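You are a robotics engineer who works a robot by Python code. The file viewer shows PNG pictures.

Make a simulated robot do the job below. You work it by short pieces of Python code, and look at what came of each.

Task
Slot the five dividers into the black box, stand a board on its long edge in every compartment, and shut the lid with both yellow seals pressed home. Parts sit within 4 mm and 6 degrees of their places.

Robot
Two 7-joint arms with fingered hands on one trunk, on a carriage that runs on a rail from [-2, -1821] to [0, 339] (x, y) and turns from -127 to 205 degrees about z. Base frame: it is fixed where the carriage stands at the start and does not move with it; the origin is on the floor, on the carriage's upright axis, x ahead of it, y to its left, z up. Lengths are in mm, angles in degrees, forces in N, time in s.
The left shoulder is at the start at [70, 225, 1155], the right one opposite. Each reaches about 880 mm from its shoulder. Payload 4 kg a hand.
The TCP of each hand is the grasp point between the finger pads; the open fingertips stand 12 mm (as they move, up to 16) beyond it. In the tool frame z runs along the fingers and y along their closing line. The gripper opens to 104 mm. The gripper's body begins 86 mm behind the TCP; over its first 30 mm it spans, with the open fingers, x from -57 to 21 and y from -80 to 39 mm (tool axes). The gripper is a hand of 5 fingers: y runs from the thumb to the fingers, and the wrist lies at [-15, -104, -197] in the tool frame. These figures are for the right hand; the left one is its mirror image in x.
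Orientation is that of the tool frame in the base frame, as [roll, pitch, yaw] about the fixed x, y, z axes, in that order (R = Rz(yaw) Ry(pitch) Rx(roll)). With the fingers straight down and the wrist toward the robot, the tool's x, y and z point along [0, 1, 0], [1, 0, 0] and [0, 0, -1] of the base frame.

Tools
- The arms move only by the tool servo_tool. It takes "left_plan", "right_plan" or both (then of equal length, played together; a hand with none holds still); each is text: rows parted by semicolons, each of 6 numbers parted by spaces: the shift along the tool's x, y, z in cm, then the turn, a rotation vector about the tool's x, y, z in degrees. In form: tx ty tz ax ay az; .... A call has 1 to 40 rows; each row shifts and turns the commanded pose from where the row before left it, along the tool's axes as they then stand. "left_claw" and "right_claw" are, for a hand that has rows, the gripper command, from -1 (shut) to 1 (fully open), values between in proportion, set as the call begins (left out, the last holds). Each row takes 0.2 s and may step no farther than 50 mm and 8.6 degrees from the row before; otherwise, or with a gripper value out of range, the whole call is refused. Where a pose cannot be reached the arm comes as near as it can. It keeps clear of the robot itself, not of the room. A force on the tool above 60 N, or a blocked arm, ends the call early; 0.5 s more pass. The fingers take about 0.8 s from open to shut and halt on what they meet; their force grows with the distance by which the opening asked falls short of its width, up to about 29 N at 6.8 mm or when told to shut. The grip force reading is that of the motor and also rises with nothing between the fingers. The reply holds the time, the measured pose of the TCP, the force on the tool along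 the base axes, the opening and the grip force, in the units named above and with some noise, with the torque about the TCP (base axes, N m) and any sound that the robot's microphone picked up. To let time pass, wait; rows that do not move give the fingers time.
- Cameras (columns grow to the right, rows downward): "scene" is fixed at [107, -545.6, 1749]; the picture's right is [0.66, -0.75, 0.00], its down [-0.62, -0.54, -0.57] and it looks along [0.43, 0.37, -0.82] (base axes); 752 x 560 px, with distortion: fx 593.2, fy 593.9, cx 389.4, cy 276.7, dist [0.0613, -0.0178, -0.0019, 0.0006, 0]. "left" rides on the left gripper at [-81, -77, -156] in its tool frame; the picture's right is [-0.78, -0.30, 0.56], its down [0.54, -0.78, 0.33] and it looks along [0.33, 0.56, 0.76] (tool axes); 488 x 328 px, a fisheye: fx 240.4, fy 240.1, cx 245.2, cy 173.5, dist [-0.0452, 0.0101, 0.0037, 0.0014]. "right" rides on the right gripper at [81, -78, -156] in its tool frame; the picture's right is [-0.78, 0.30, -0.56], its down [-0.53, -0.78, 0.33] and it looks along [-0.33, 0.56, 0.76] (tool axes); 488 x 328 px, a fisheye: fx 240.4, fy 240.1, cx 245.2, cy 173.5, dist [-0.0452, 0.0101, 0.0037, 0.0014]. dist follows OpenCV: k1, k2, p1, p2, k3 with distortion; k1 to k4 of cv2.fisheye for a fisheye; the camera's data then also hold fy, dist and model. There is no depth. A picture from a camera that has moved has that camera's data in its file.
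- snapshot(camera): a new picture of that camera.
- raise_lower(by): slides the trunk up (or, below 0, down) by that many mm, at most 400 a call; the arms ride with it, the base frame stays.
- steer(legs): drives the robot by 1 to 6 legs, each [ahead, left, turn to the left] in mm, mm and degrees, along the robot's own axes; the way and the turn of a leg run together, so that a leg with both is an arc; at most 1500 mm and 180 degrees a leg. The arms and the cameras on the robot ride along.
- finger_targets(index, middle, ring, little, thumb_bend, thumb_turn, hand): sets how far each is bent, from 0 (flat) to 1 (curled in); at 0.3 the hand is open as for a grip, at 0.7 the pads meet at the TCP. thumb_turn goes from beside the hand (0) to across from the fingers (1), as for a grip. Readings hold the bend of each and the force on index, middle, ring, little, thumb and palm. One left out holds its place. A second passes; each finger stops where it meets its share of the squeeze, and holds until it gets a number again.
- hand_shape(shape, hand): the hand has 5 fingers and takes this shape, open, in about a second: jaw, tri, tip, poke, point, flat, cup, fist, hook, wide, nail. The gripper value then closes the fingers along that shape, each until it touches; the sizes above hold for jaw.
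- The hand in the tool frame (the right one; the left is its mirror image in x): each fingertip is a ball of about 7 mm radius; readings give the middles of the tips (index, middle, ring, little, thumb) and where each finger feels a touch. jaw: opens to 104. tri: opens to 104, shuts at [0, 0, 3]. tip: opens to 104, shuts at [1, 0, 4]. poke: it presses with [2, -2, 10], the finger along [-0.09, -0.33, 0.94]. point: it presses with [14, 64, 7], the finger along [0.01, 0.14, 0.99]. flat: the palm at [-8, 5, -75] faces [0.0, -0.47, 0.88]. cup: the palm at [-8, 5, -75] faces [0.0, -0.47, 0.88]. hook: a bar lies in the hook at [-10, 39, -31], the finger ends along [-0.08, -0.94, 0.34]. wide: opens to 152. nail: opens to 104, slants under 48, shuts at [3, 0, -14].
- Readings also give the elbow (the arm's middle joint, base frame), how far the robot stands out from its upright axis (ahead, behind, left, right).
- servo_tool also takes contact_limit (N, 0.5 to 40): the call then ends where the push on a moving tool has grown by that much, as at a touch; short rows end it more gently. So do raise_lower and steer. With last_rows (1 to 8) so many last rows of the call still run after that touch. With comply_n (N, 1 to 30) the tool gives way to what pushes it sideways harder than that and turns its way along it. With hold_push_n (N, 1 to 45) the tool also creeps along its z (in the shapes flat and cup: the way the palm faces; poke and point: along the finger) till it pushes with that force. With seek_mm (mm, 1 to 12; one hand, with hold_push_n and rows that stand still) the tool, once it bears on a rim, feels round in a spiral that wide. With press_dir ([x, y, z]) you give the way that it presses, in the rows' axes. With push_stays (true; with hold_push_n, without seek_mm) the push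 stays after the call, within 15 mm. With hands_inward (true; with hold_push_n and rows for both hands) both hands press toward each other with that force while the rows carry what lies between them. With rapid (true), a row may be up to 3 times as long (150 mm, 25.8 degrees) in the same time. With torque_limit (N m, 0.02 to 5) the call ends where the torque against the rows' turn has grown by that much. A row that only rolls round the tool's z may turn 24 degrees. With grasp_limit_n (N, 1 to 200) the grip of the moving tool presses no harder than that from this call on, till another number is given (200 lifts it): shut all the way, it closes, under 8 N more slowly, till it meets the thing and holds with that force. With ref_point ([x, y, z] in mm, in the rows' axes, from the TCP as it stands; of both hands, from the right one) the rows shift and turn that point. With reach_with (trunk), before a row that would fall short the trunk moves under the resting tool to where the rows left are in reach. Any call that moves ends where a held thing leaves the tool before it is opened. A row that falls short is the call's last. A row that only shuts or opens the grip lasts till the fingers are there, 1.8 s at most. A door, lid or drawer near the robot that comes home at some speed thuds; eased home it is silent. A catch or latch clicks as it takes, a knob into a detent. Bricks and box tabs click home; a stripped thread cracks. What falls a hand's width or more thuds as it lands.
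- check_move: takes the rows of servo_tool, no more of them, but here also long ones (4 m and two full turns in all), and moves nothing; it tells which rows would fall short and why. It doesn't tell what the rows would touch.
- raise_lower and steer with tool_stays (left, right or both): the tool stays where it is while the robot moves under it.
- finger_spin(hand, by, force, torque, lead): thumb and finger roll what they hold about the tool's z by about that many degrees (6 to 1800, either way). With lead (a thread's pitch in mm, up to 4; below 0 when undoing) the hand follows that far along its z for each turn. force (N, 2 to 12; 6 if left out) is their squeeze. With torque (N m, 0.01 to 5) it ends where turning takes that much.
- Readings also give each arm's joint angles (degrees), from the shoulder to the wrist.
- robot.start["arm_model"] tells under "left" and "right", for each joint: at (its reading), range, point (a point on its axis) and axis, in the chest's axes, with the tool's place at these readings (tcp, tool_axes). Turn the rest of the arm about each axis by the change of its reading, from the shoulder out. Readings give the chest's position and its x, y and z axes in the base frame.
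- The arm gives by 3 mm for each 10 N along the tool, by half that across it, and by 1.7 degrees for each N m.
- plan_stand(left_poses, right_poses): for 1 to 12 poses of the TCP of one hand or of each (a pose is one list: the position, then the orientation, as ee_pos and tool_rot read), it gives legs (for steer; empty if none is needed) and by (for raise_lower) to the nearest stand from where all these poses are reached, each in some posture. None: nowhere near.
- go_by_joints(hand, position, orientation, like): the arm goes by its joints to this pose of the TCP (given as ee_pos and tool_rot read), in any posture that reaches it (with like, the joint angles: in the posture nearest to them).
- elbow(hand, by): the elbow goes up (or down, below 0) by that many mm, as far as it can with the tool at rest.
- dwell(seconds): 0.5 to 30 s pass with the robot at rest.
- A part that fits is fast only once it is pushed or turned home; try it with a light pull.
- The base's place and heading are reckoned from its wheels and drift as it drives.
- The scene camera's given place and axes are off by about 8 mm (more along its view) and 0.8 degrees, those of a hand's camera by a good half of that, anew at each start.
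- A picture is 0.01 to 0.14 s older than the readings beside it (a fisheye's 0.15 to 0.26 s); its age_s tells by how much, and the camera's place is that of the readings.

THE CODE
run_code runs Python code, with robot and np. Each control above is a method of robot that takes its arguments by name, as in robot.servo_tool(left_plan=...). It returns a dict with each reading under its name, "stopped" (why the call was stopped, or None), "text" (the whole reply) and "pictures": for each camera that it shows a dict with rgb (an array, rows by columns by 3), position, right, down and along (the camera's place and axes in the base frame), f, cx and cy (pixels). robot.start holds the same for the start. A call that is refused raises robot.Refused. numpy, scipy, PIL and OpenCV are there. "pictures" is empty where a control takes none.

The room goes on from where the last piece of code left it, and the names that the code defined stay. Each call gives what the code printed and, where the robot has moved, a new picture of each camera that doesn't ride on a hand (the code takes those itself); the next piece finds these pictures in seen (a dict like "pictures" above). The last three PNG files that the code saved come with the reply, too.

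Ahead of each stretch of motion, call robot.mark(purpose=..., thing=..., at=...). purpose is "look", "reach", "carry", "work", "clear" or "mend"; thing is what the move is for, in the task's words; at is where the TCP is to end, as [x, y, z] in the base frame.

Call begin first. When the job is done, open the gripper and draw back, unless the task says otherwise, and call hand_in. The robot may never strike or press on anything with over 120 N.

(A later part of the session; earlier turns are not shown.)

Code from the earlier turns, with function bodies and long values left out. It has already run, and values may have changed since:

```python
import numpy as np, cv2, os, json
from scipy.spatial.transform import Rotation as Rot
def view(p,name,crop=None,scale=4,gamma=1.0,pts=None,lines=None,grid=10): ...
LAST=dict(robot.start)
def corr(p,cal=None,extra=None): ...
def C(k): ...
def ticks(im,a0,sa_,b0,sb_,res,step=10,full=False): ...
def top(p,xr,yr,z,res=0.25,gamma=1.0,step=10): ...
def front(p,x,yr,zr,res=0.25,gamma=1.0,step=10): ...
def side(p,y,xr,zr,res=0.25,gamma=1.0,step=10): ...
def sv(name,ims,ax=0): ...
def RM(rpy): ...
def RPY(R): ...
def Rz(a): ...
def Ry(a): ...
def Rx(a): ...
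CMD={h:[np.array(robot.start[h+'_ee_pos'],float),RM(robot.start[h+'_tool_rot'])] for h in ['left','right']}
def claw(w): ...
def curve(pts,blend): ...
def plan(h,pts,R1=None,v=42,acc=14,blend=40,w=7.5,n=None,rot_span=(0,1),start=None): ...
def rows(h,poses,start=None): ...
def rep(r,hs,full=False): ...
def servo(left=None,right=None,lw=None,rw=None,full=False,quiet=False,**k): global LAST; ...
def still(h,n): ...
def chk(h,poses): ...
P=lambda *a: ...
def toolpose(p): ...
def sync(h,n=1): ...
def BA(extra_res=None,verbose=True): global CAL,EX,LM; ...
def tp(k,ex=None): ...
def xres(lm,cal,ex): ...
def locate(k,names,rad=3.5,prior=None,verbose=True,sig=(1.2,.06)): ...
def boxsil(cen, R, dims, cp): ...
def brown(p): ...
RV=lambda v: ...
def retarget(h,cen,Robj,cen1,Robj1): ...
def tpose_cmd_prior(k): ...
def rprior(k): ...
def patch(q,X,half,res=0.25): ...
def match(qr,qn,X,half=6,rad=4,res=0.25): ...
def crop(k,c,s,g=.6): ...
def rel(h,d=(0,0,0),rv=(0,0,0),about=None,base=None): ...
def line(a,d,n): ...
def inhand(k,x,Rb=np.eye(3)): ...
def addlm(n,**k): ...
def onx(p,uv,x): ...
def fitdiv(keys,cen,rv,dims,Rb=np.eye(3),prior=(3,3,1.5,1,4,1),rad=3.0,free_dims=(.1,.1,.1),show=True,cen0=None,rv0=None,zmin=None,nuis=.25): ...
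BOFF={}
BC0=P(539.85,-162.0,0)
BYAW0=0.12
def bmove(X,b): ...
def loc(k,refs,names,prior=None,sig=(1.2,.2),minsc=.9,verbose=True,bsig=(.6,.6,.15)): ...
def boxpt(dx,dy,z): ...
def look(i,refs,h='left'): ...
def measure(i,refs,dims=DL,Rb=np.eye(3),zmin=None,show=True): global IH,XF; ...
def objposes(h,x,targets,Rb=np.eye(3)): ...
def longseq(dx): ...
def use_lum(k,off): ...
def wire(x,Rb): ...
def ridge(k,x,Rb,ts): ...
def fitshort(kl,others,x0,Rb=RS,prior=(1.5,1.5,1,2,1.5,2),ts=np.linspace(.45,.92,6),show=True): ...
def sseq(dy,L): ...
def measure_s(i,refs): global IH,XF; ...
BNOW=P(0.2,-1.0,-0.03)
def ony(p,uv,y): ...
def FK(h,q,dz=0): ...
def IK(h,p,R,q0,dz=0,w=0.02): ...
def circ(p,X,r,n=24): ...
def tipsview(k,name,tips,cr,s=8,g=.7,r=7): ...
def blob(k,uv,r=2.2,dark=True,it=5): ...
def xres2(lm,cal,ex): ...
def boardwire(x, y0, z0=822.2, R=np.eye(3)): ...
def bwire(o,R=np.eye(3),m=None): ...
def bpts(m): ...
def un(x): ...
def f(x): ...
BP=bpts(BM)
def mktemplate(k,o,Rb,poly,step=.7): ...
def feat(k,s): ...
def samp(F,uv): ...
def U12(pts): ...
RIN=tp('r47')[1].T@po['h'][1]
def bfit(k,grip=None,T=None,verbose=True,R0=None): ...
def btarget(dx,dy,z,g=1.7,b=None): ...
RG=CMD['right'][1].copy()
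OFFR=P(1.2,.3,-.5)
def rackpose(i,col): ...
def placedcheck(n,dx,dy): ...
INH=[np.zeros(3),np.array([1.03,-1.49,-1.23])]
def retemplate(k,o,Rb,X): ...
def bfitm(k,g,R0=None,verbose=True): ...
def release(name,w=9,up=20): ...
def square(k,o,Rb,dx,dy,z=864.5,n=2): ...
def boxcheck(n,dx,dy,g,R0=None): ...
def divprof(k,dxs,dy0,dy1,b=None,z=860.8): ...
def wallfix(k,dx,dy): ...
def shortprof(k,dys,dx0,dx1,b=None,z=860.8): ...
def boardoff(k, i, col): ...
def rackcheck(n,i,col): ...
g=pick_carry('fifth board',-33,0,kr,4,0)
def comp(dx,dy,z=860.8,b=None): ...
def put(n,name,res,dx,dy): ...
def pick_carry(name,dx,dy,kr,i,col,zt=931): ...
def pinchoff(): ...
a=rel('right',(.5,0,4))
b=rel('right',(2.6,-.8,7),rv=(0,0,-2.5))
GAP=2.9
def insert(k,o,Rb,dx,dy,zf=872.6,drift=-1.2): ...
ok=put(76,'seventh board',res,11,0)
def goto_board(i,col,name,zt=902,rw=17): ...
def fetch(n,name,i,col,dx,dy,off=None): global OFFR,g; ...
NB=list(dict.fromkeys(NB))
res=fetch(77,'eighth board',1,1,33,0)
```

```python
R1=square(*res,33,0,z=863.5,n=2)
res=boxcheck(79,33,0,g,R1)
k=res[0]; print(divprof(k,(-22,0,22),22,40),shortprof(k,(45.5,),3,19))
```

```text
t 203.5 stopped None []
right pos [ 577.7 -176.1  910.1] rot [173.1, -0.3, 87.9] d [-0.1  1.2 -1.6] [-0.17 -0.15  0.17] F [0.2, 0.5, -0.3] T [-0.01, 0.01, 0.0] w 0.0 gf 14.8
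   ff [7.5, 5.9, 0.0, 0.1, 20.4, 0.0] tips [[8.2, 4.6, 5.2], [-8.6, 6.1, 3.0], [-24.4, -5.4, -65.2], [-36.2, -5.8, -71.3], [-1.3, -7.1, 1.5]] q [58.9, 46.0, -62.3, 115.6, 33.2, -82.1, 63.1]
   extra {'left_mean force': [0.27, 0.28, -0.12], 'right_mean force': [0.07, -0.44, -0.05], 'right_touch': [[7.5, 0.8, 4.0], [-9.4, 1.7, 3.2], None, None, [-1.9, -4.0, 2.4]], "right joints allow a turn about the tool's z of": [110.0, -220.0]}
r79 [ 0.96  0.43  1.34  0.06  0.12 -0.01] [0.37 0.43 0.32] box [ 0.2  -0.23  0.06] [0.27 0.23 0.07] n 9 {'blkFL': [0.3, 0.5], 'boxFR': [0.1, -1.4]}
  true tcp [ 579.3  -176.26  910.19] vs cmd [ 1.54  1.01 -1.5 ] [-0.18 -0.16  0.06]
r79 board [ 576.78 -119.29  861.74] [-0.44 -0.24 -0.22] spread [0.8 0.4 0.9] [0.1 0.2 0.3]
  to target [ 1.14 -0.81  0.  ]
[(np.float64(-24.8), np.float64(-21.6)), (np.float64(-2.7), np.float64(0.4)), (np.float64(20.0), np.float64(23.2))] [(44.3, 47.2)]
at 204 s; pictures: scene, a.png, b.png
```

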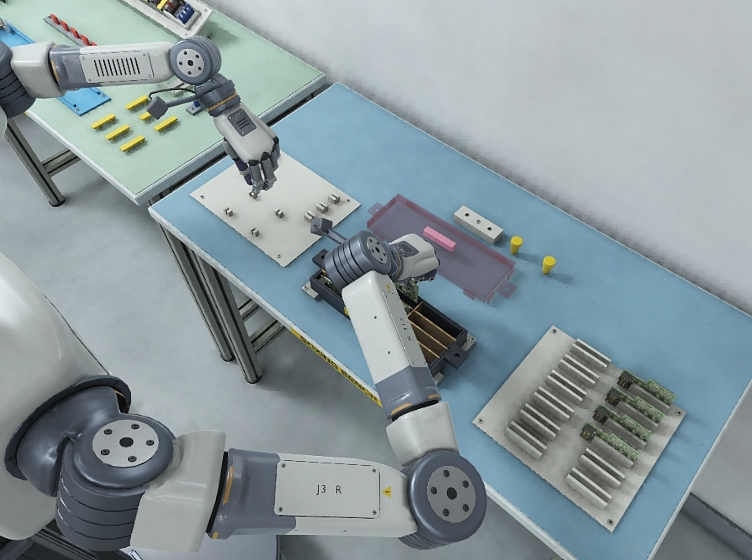

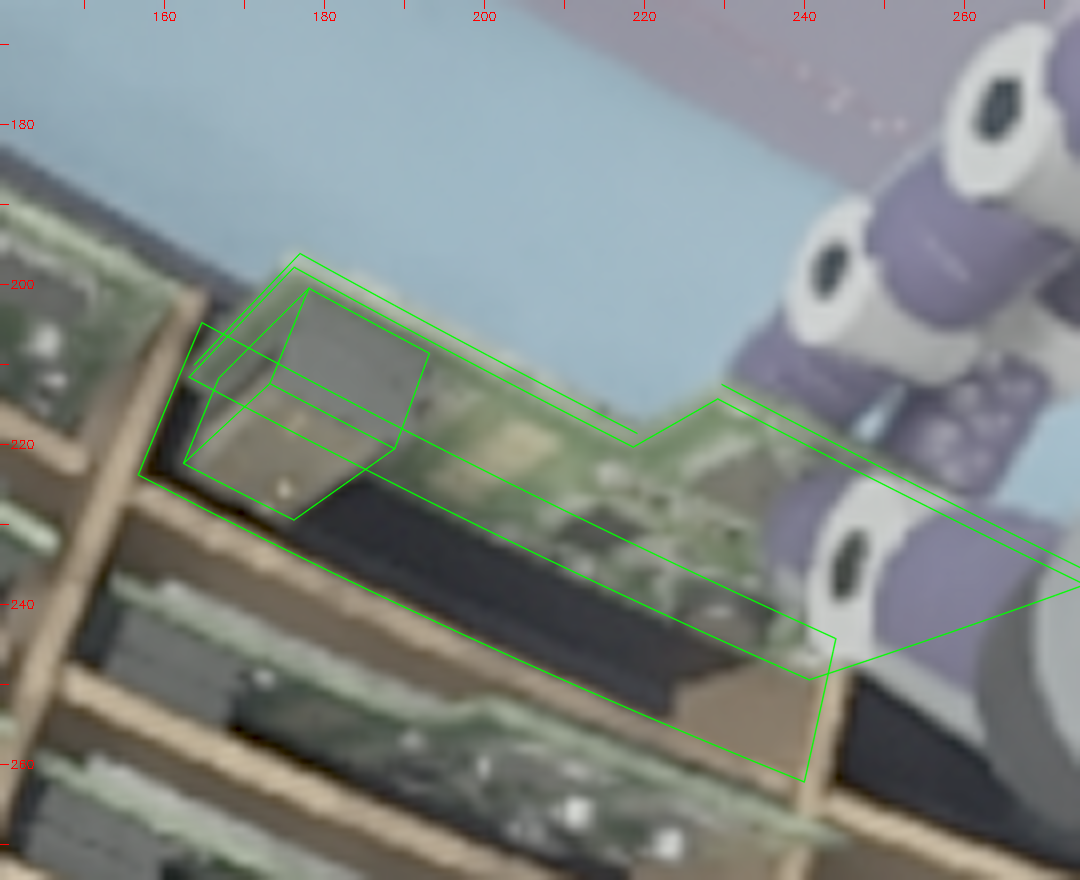

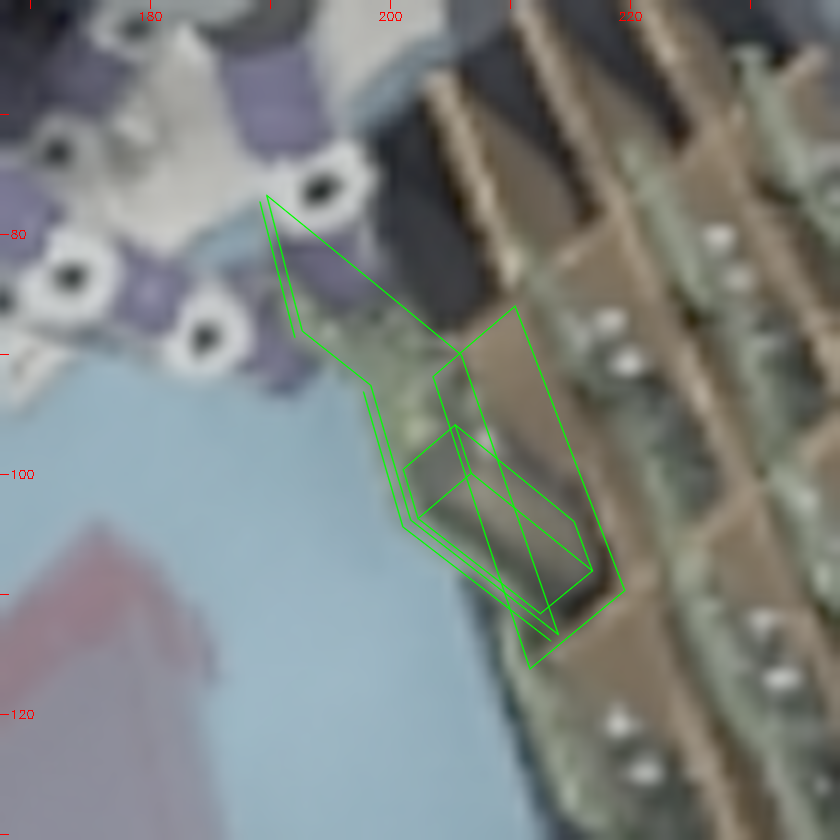

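```python
ok=put(80,'eighth board',res,33,0); print(ok)
```

```text
wall offset -0.4
t 206.0 stopped None []
right pos [ 579.1 -178.5  873.8] rot [172.6, -0.6, 88.2] d [ 1.5 -0.1 -0.5] [-0.33 -0.51  0.07] F [0.6, -0.3, 0.5] T [0.0, -0.02, 0.01] w 0.0 gf 15.7
   ff [8.2, 5.8, 0.1, 0.0, 20.7, 0.0] tips [[8.2, 4.6, 5.2], [-9.0, 5.7, 4.3], [-24.9, -3.7, -65.6], [-36.2, -5.8, -71.3], [-1.6, -7.2, 2.3]] q [54.5, 46.4, -63.6, 114.1, 28.8, -77.2, 63.9]
   extra {'right_touch': [[8.1, 0.8, 5.5], [-8.8, 1.6, 2.4], None, None, [-1.4, -4.2, 1.2]], "right joints allow a turn about the tool's z of": [110.0, -220.0]}
t 208.0 stopped None []
right pos [ 577.4 -178.2  893.9] rot [172.6, -0.6, 88.2] d [-0.2  0.2 -0.4] [-0.33 -0.51  0.07] F [-0.3, -0.4, 0.1] T [0.02, -0.01, -0.02] w 9.3 gf 0.2
   ff [0.0, 0.0, 0.0, 0.1, 0.1, 0.0] tips [[8.9, 10.7, 4.9], [-9.3, 11.0, 3.1], [-25.4, -7.4, -56.0], [-37.2, -8.2, -62.7], [-0.3, -12.7, 2.4]] q [56.3, 46.4, -62.4, 115.3, 31.0, -79.6, 63.1]
   extra {"right joints allow a turn about the tool's z of": [110.0, -220.0]}
[ 0.   -0.16  0.11]
True
at 208 s; pictures: scene, a.png, b.png
```

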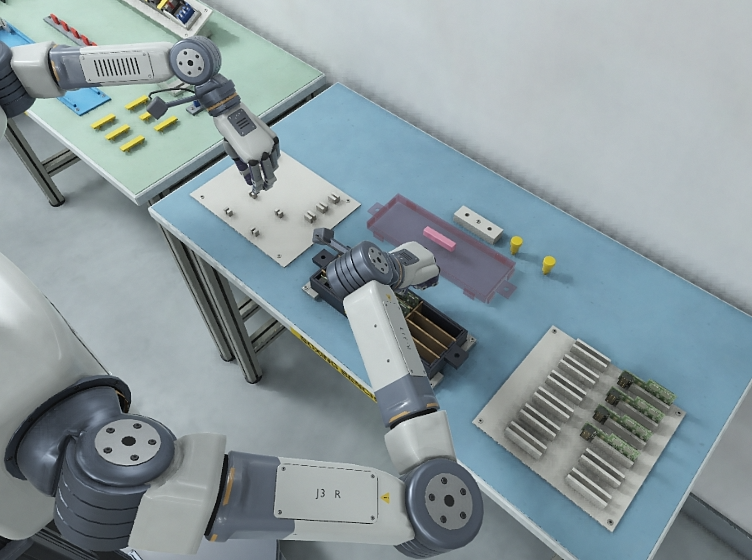

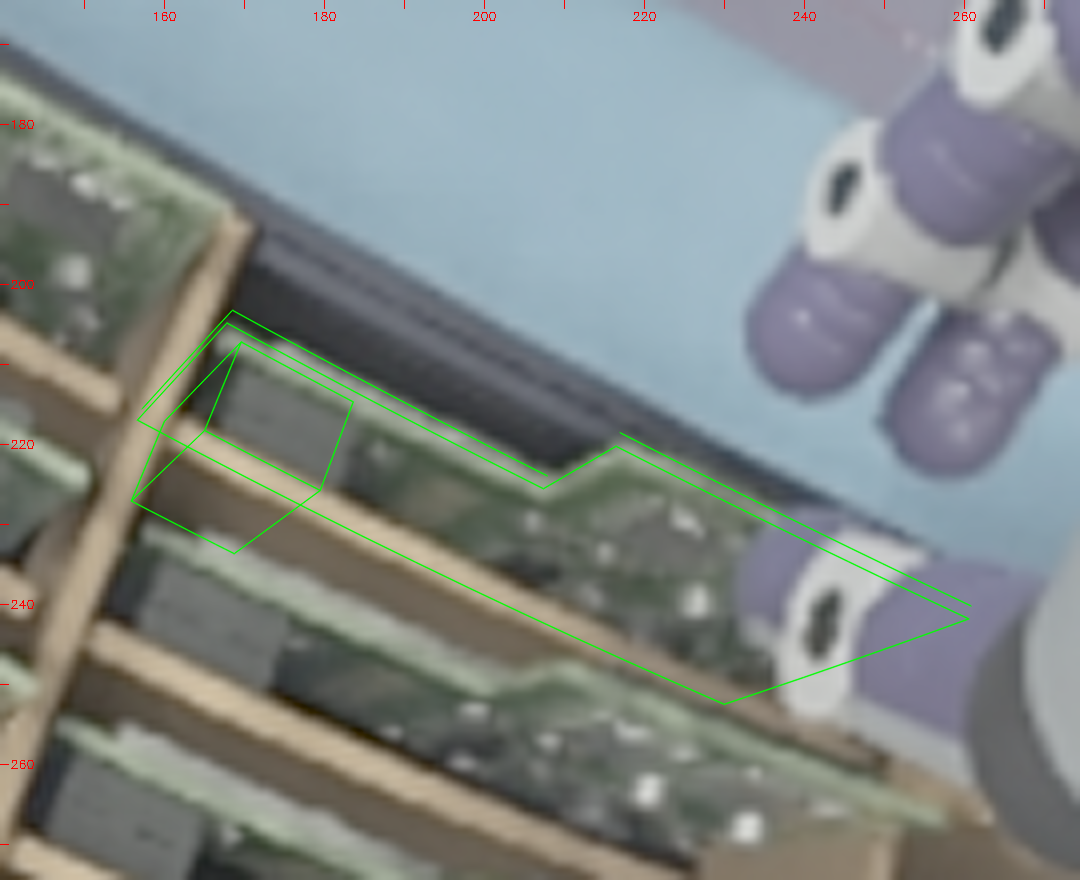

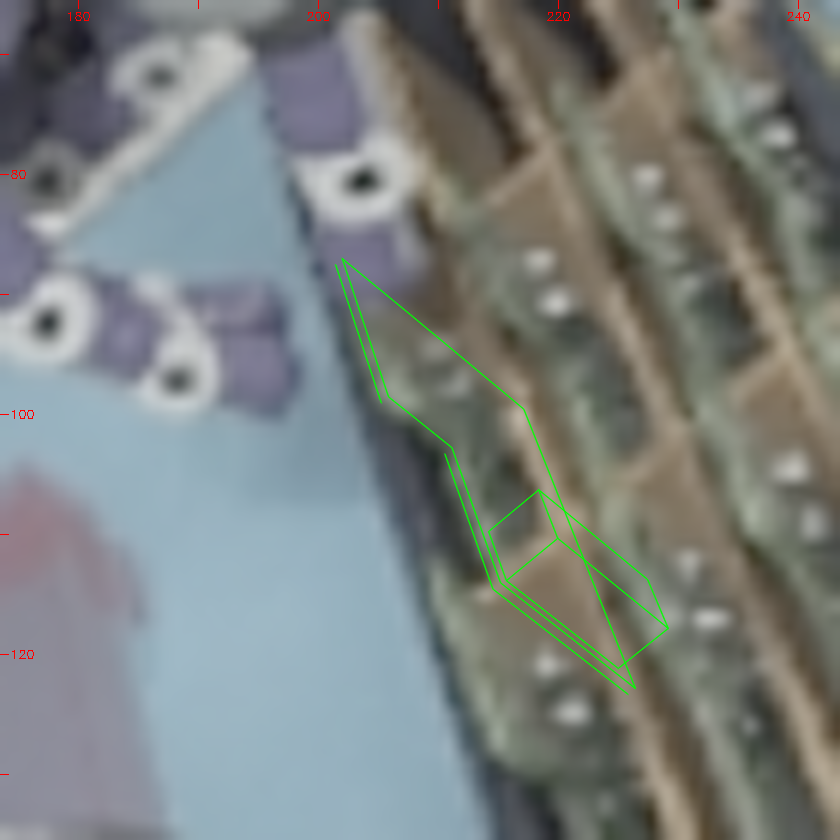

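```python
INH[:]=[np.array([-.5,0,2.8])]
OFFB=P(1.2,.1,-.5)
res=fetch(81,'ninth board',2,1,-33,-91.2,off=P(1.8,-1.2,0))
if res: k=res[0]; print(divprof(k,(-22,0,22),-69,-51),shortprof(k,(-45.5,),3,19),shortprof(k,(-45.5,),25,40))
```

```text
t 211.3 stopped None []
right pos [ 585.7 -595.7  869.5] rot [175.3, 0.6, 94.6] d [ 1.7  1.1 -0.8] [-0.01 -0.57 -0.48] F [0.8, 0.4, 0.1] T [0.02, 0.0, -0.01] w 16.7 gf 0.1
   ff [0.0, 0.0, 0.0, 0.0, 0.0, 0.1] tips [[9.3, 14.4, 4.0], [-9.2, 15.3, 4.4], [-25.4, -7.4, -56.0], [-35.8, -8.4, -60.9], [-0.3, -17.6, 3.3]] q [50.8, 75.4, -55.0, 69.0, 95.2, -43.5, -20.0]
   extra {'left_mean force': [0.19, -0.56, -0.03], 'right_mean force': [0.01, -0.25, -0.13], "right joints allow a turn about the tool's z of": [150.0, -50.0]}
r81 [ 0.39  0.06  1.28 -0.02 -0.08 -0.07] [1.02 0.87 0.98] box [ 0.2  -1.   -0.03] [0.6  0.6  0.15] n 2 {}
  true tcp [ 586.41 -596.46  869.01] vs cmd [ 2.37  0.31 -1.28] [ 0.05 -0.56 -0.37]
  board offset [-0.5   0.25  0.  ] 0.91  to grasp [-1.07 -1.26  1.28]
t 215.5 stopped None []
right pos [ 513.  -268.4  911.1] rot [175.7, 0.5, 92.2] d [ 0.5 -0.6 -2.7] [-0.39 -0.22  0.08] F [-0.1, -0.3, 0.5] T [-0.04, 0.0, 0.02] w 2.7 gf 15.0
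   ff [6.0, 6.5, 0.1, 0.0, 12.3, 0.0] tips [[8.2, 7.1, 3.9], [-8.6, 5.9, 3.0], [-24.9, -4.1, -65.8], [-37.5, -6.0, -70.2], [-0.7, -7.3, 2.1]] q [55.4, 68.3, -60.3, 126.3, 44.6, -70.2, 56.5]
   extra {'left_mean force': [-0.13, 0.22, 0.34], 'right_mean force': [0.33, 0.26, -0.81], 'right_touch': [[9.4, 3.7, 2.9], [-9.2, 2.6, 2.6], None, None, [-1.7, -2.5, 3.4]], "right joints allow a turn about the tool's z of": [110.0, -220.0]}
r82 [-0.28 -0.12  1.25 -0.04  0.03 -0.11] [0.27 0.53 0.26] box [-1.03  0.16 -0.14] [0.22 0.25 0.07] n 11 {'bNL': [-0.3, 0.4], 'kNRe': [-0.7, -0.4]}
  true tcp [ 513.57 -268.15  911.28] vs cmd [ 1.09 -0.39 -2.5 ] [-0.21 -0.23  0.1 ]
r82 board [ 513.62 -214.56  862.99] [-0.93  0.67 -1.72] spread [0.5 0.3 0.6] [0.1 0.2 0.2]
  to target [-3.66  3.52  0.  ]
[(np.float64(-23.3), np.float64(-20.3)), (np.float64(-1.2), np.float64(1.7)), (np.float64(21.0), np.float64(24.5))] [(-47.2, -44.0)] [(-47.2, -44.0)]
at 216 s; pictures: scene, a.png, b.png
```

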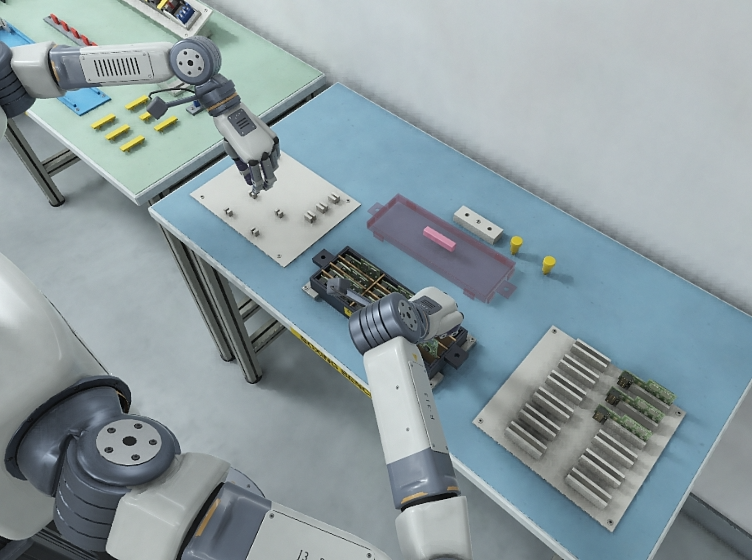

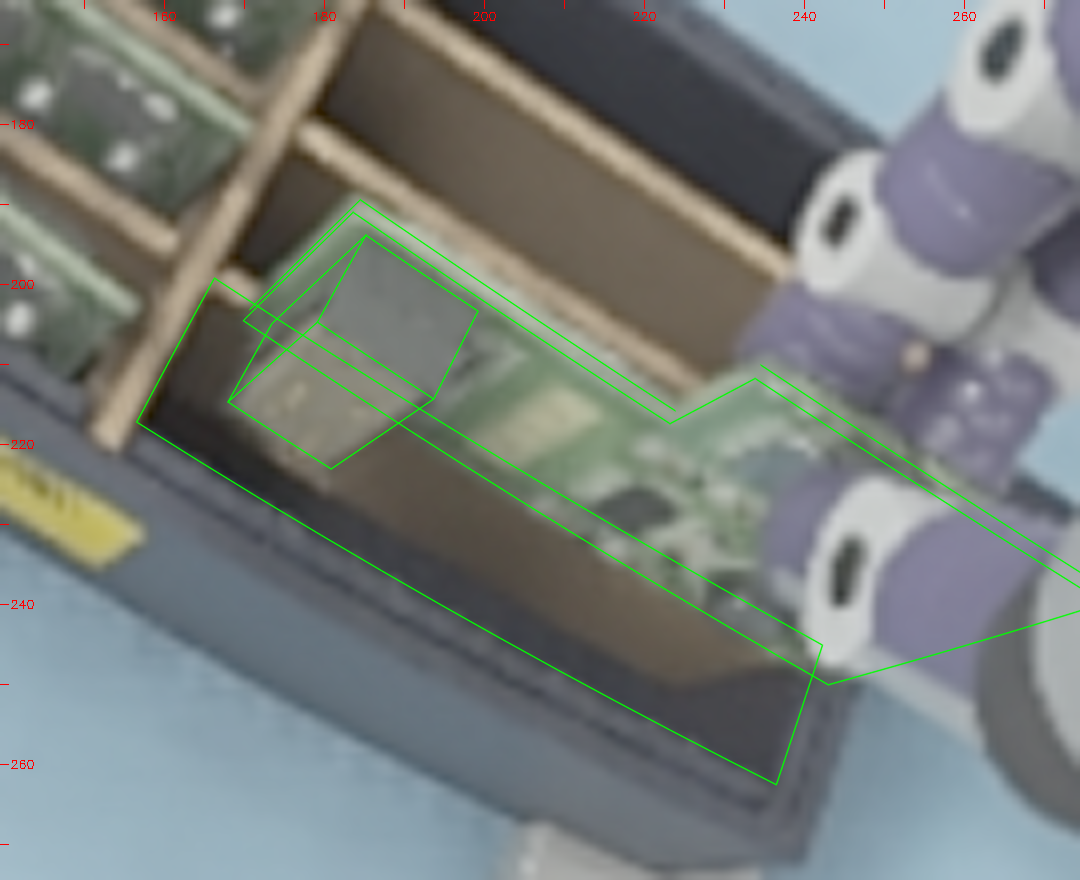

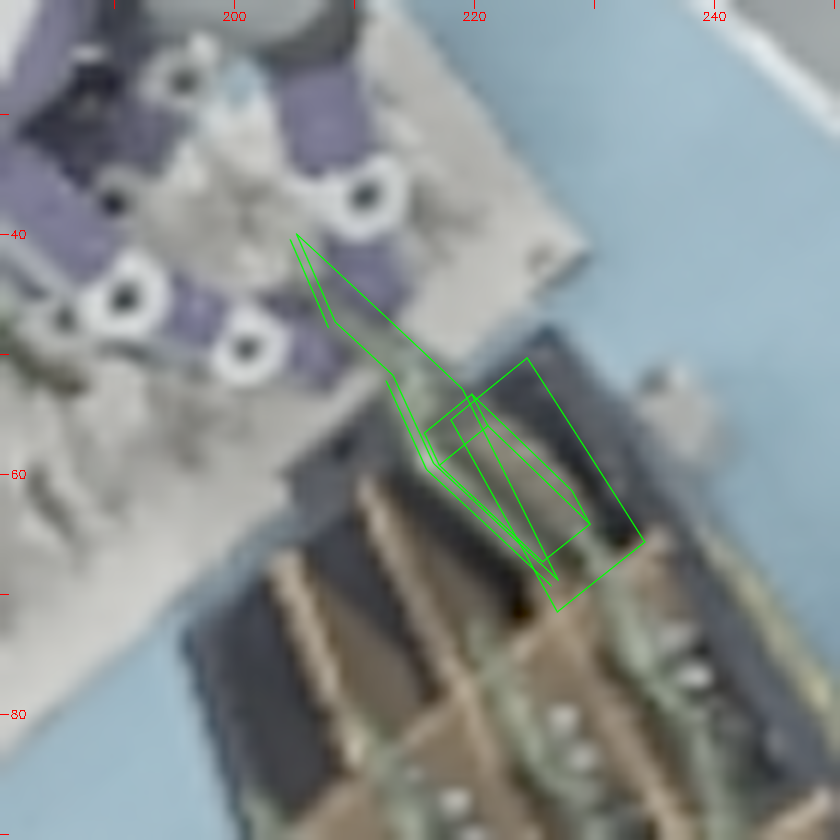

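```python
BREF=['r47','r48','r66','r67','r70','r82','r44','r45','r0']
def settle_put(n,name,res,dx,dy):
    k,o,Rb=res; e=btarget(dx,dy,o[2],GAP,BOFF[k])[0]-o; ang=np.degrees(np.linalg.norm(Rot.from_matrix(Rb).as_rotvec()))
    if np.linalg.norm(e)>3.5 or ang>3:
        R1=square(*res,dx,dy,z=864,n=2); res=boxcheck(n,dx,dy,g,R1); k,o,Rb=res
        e=btarget(dx,dy,o[2],GAP,BOFF[k])[0]-o; ang=np.degrees(np.linalg.norm(Rot.from_matrix(Rb).as_rotvec()))
        if np.linalg.norm(e)>2.5 or ang>2: print('HALT'); return res
    print(put(n+1,name,res,dx,dy))
settle_put(83,'ninth board',res,-33,-91.2)
```

```text
t 216.4 stopped None []
right pos [ 510.3 -266.6  913.1] rot [174.4, -0.6, 93.8] d [ 0.8 -1.6 -0.8] [-0.14 -0.4  -0.03] F [0.4, 0.4, -0.3] T [0.0, 0.0, 0.02] w 2.6 gf 15.2
   ff [6.0, 6.4, 0.0, 0.1, 12.3, 0.1] tips [[8.2, 7.1, 3.9], [-8.6, 5.9, 3.0], [-24.9, -4.1, -65.8], [-37.5, -6.0, -70.2], [-0.7, -7.3, 2.1]] q [54.5, 69.6, -60.0, 127.3, 44.4, -67.4, 56.3]
   extra {'left_mean force': [0.12, -0.57, 0.48], 'right_mean force': [-0.1, -0.07, 0.15], 'right_touch': [[9.2, 3.2, 3.3], [-9.6, 1.6, 3.6], None, None, [-1.4, -3.5, 3.2]], "right joints allow a turn about the tool's z of": [110.0, -220.0]}
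r83 [-0.07 -0.59  1.14  0.15  0.01 -0.04] [0.23 0.46 0.21] box [-1.17 -0.03 -0.21] [0.18 0.2  0.06] n 14 {}
  true tcp [ 510.79 -265.84  912.22] vs cmd [ 1.27 -0.84 -1.7 ] [-0.02 -0.31 -0.03]
r83 board [ 510.62 -211.54  864.4 ] [-0.02 -0.64 -0.25] spread [1.1 0.5 1.2] [0.2 0.6 0.5]
  to target [-0.87  0.35  0.  ]
t 218.5 stopped stopped in row 8 (right hand): the force on the tool changed by as much as was asked; the commanded pose now lies on the row's line, as far along as the tool got []
right pos [ 509.  -264.2  893.4] rot [174.4, -0.6, 93.7] d [ 1.2  0.5 18.9] [-0.16 -0.64 -0.29] F [-0.2, -0.3, 1.4] T [0.06, 0.03, 0.01] w 2.7 gf 14.4
   ff [6.4, 6.4, 0.0, 0.1, 12.8, 0.0] tips [[8.5, 6.9, 2.6], [-8.6, 7.5, 4.2], [-24.9, -4.1, -65.8], [-37.5, -6.0, -70.2], [-0.7, -7.3, 2.1]] q [52.0, 69.3, -60.9, 126.8, 41.5, -65.5, 57.4]
   extra {'right_touch': [[8.2, 2.9, 3.2], [-9.3, 2.7, 2.7], None, None, [-1.2, -3.1, 2.6]], "right joints allow a turn about the tool's z of": [110.0, -220.0], 'stopped in row 8 (right hand)': "the force on the tool changed by as much as was asked; the commanded pose now lies on the row's line, as far along as the tool got"}
False
at 218 s; pictures: scene, a.png, b.png
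```

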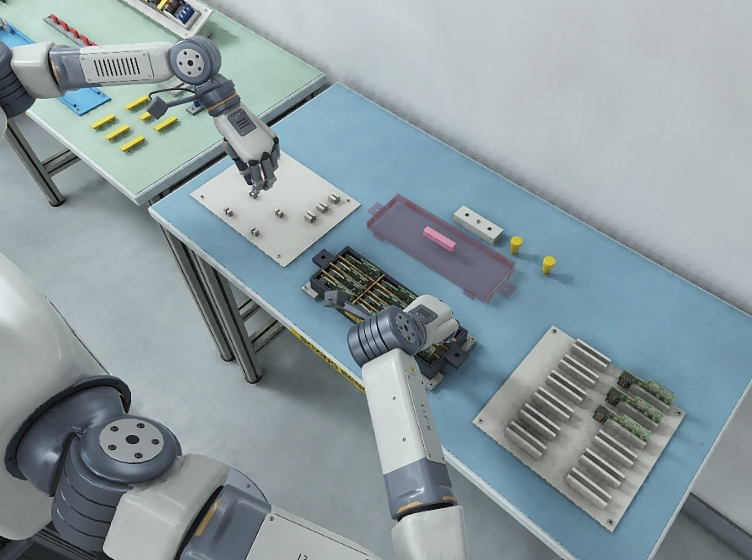

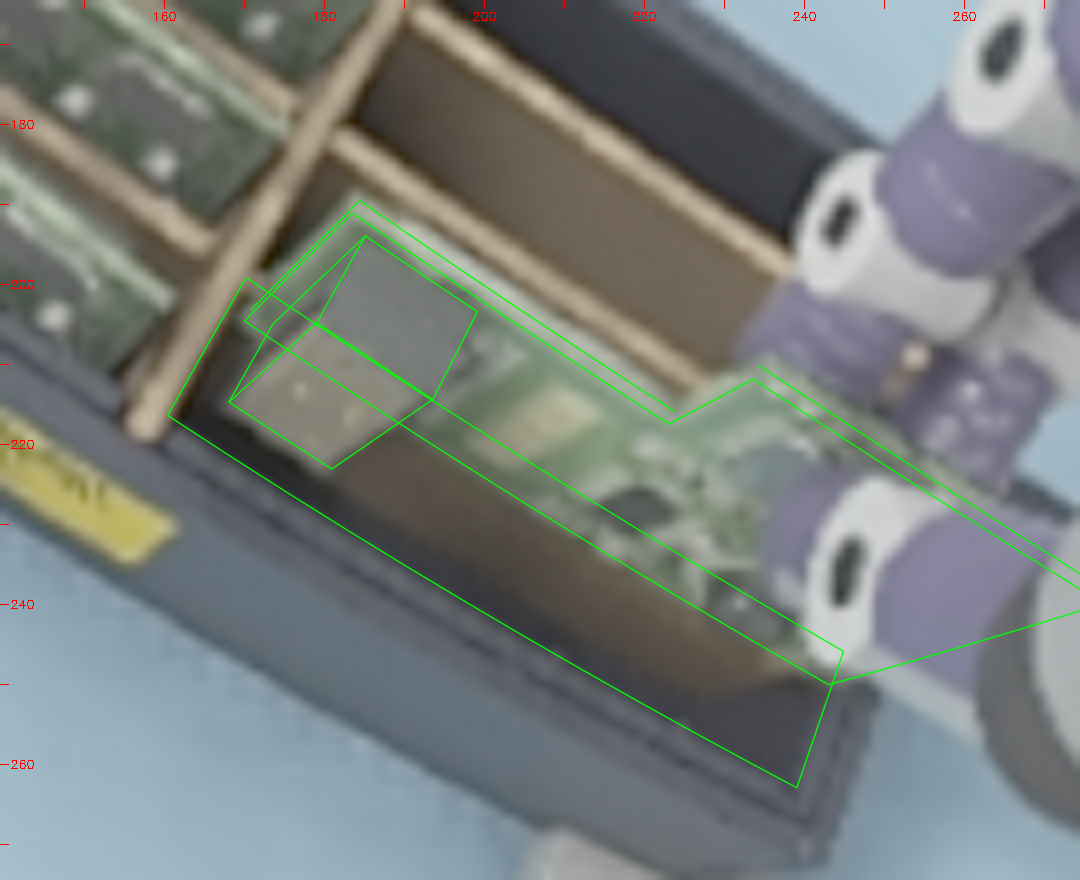

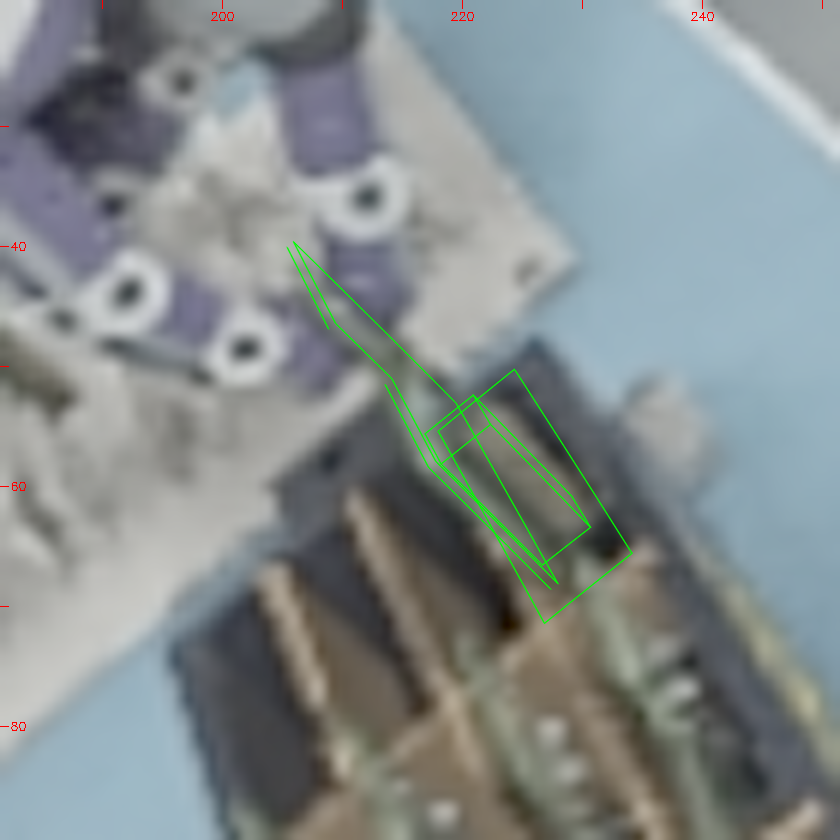

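```python
res=boxcheck(84,-33,-91.2,g,np.eye(3))
k,o,Rb=res
print(divprof(k,(-22,0,22),-69,-51),shortprof(k,(-45.5,),3,19),shortprof(k,(-45.5,),25,40))
print({n:(o+Rb@BP[n]).round(1).tolist() for n in ('bot','top','fb','cFBL','cFBR','cTFL')}, np.round(comp(-33,-91.2,b=BOFF[k])[:4],1))
view(C(k),'c.png',crop=(140,165,275,275),scale=10,gamma=.5)
```

```text
r84 [ 1.08 -0.03 -0.08  0.18  0.07  0.04] [0.21 0.45 0.18] box [-1.12  0.15 -0.24] [0.16 0.19 0.06] n 15 {'labR': [0.4, 0.0], 'kNRe': [0.8, 0.6]}
  true tcp [ 509.87 -264.66  893.  ] vs cmd [ 0.87 -0.46 -0.4 ] [0.2  0.2  0.06]
r84 board [ 505.97 -203.25  859.22] [12.75  0.53  2.64] spread [1.6 0.8 2.3] [0.2 0.  0.3]
  to target [ 3.82 -7.73  0.  ]
[(np.float64(-18.8), np.float64(-18.0)), (np.float64(-1.3), np.float64(1.9)), (np.float64(21.2), np.float64(24.6))] [(-47.3, -44.1)] [(-47.2, -44.0)]
{'bot': [506.0, -203.3, 859.2], 'top': [506.5, -210.9, 893.1], 'fb': [508.9, -285.0, 840.7], 'cFBL': [494.5, -207.0, 862.2], 'cFBR': [495.1, -220.1, 859.2], 'cTFL': [494.9, -213.4, 890.4]} [[ 495.1 -297.1  860.8]
 [ 515.  -297.1  860.8]
 [ 515.1 -208.9  860.8]
 [ 495.3 -208.9  860.8]]
at 218 s; pictures: a.png, b.png, c.png
```

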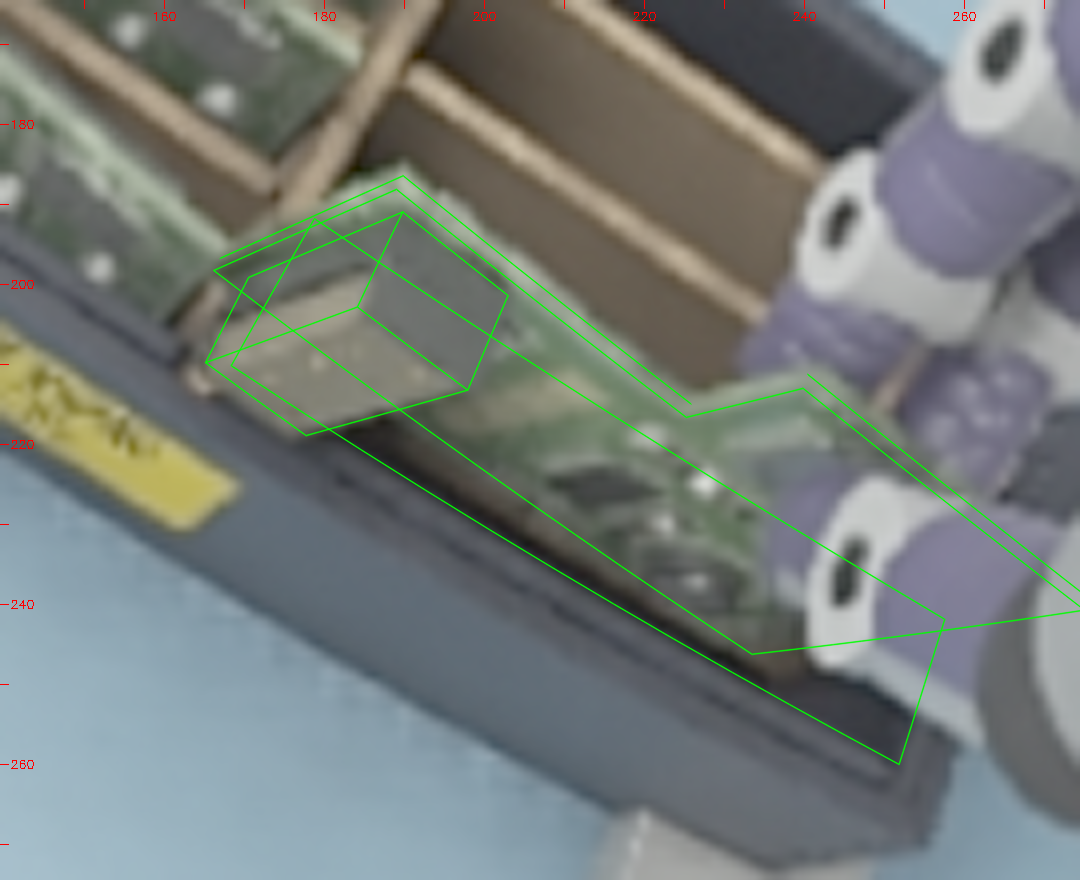

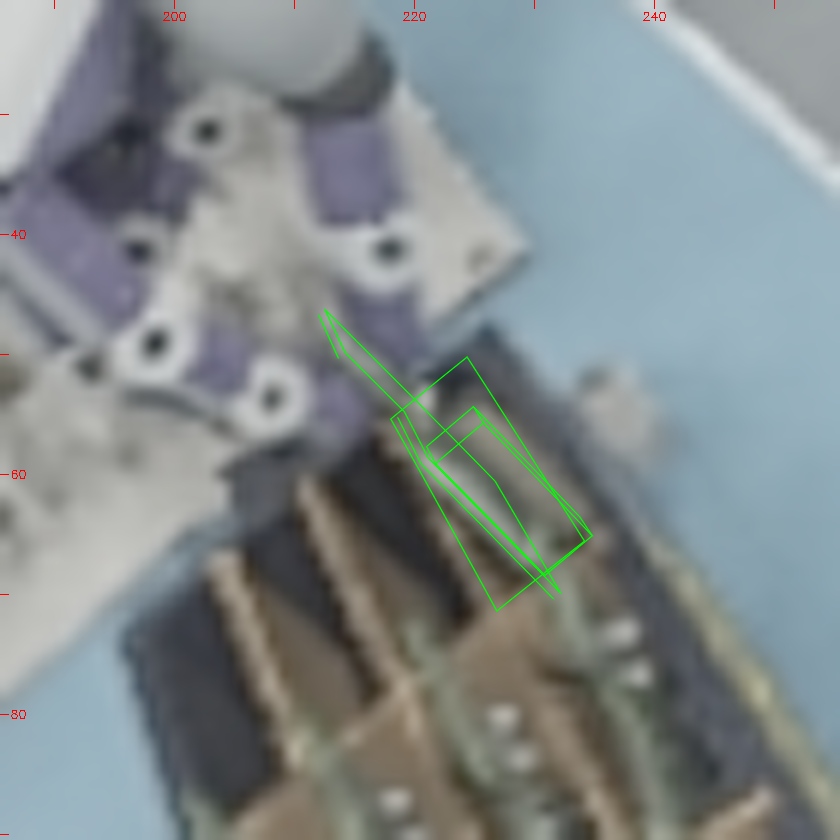

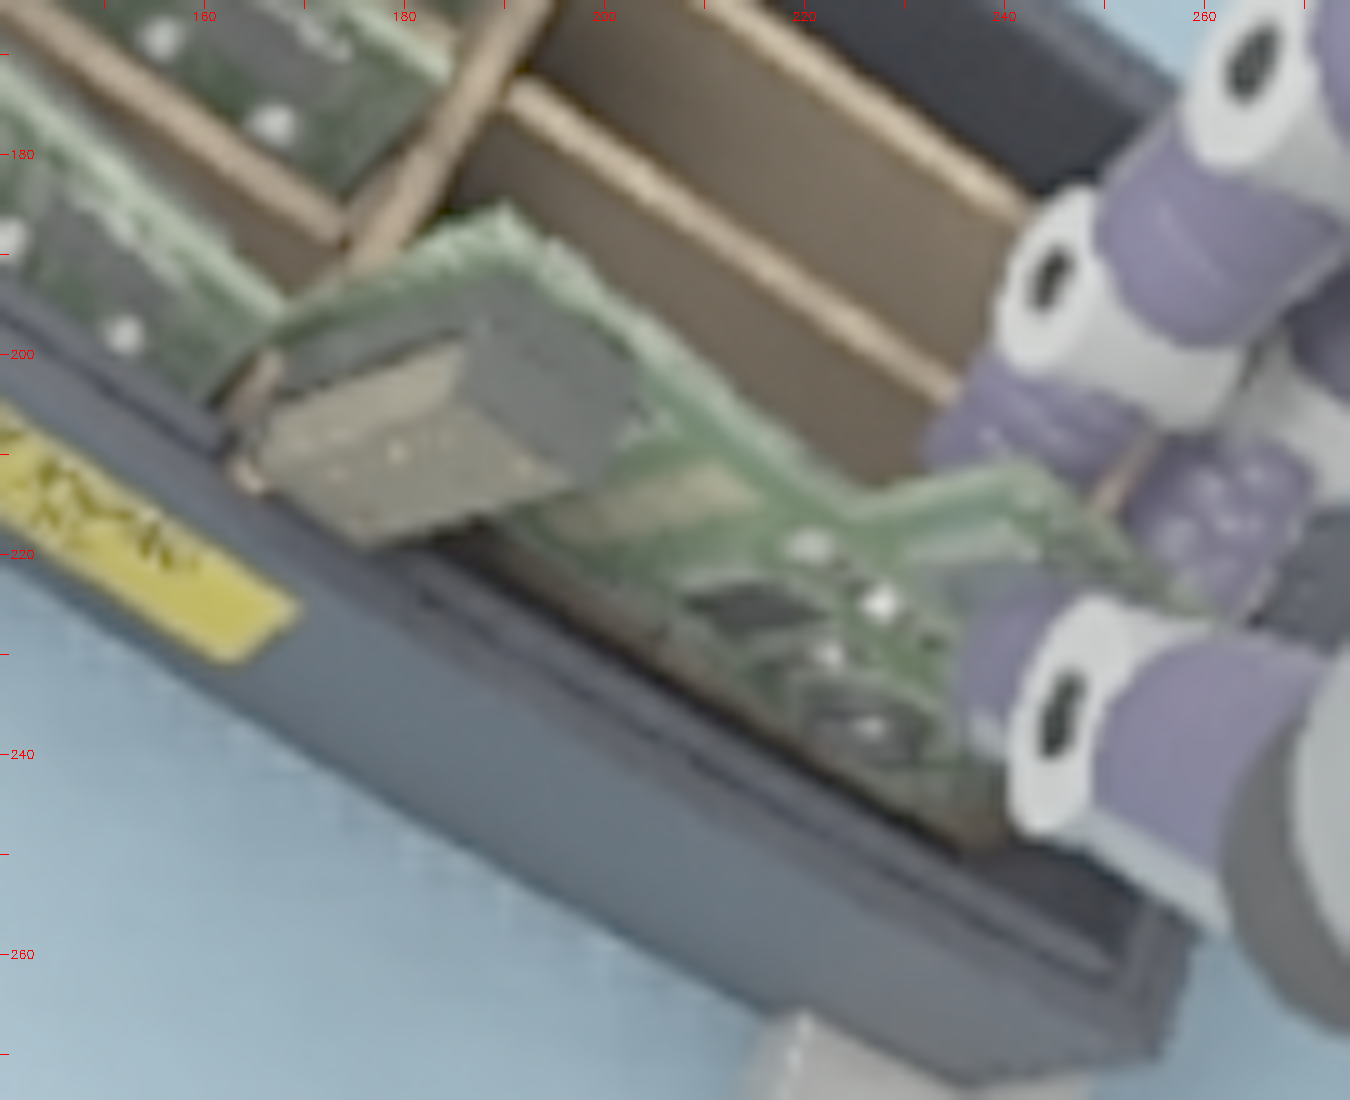

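```python
t,R=tp(k); gn=Rb.T@(t+R@P(0,0,3)-o); print('grip now',gn.round(1),'was',g.round(1))
g=P(g[0],(g[1]+gn[1])/2,(g[2]+gn[2])/2)
def btarget(dx,dy,z,g=1.7,b=None):
    wall=dx-9.5 if dx>-30 else -43.35
    b=np.array(BNOW if b is None else b)
    return BC0+P(b[0],b[1],z)+Rz(BYAW0+b[2])@P(wall+g+11.6,dy+41.2,0),Rz(BYAW0+b[2])
o1,R1=btarget(-33,-91.2,865,GAP,BOFF[k]); Rh=RV((-10.5,0,0))@CMD['right'][1]
t1=o1+R1@g-Rh@P(0,0,3); d=t1-t; print(d)
robot.mark(purpose='mend',thing='ninth board',at=[round(float(a),1) for a in t1])
ps=[rel('right',(.3,0,4.5),rv=(-1,0,0)),rel('right',d*P(.6,.4,.55),rv=(-4.5,0,0)),rel('right',d*P(.9,.8,.85),rv=(-8.3,0,0)),rel('right',d,rv=(-10.5,0,0))]
r=servo(right=ps+[ps[-1]]*2,contact_limit=4)
res=boxcheck(85,-33,-91.2,g,np.eye(3))
```

```text
grip now [  1.2 -53.2  43.6] was [  2.9 -55.9  43.3]
[ 2.40393417 -1.18530568 18.39352723]
t 219.9 stopped None []
right pos [ 511.7 -266.   911.8] rot [175.3, 10.0, 94.0] d [ 0.3 -0.6  0. ] [-0.14  0.2   0.21] F [0.7, 0.0, -0.4] T [-0.01, 0.0, 0.0] w 2.4 gf 14.7
   ff [5.2, 7.4, 0.1, 0.0, 12.3, 0.0] tips [[8.6, 6.6, 2.5], [-8.6, 6.0, 4.4], [-24.9, -4.1, -65.8], [-37.5, -6.0, -70.2], [-0.7, -7.3, 2.1]] q [57.0, 63.7, -62.2, 127.8, 38.1, -79.8, 53.3]
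   extra {'left_mean force': [-0.09, -0.1, -0.18], 'right_mean force': [-0.23, 0.07, -0.04], 'right_touch': [[9.2, 3.2, 2.7], [-7.9, 2.0, 3.1], None, None, [-0.2, -3.9, 3.2]], "right joints allow a turn about the tool's z of": [110.0, -220.0]}
r85 [ 0.23 -0.26 -0.5  -0.14  0.03 -0.02] [0.33 0.52 0.39] box [-1.27 -0.52 -0.04] [0.24 0.24 0.08] n 11 {'boxNR': [0.6, -0.0], 'kNRc': [-0.1, 0.4]}
  true tcp [ 513.09 -265.61  911.75] vs cmd [ 1.69 -0.23 -0.04] [-0.35  0.28  0.21]
r85 board [ 511.42 -213.81  862.28] [-2.61 -0.94  1.44] spread [1.3 0.9 1.6] [0.  0.4 0.3]
  to target [-1.62  1.25  0.  ]
at 220 s; pictures: scene, a.png, b.png
```

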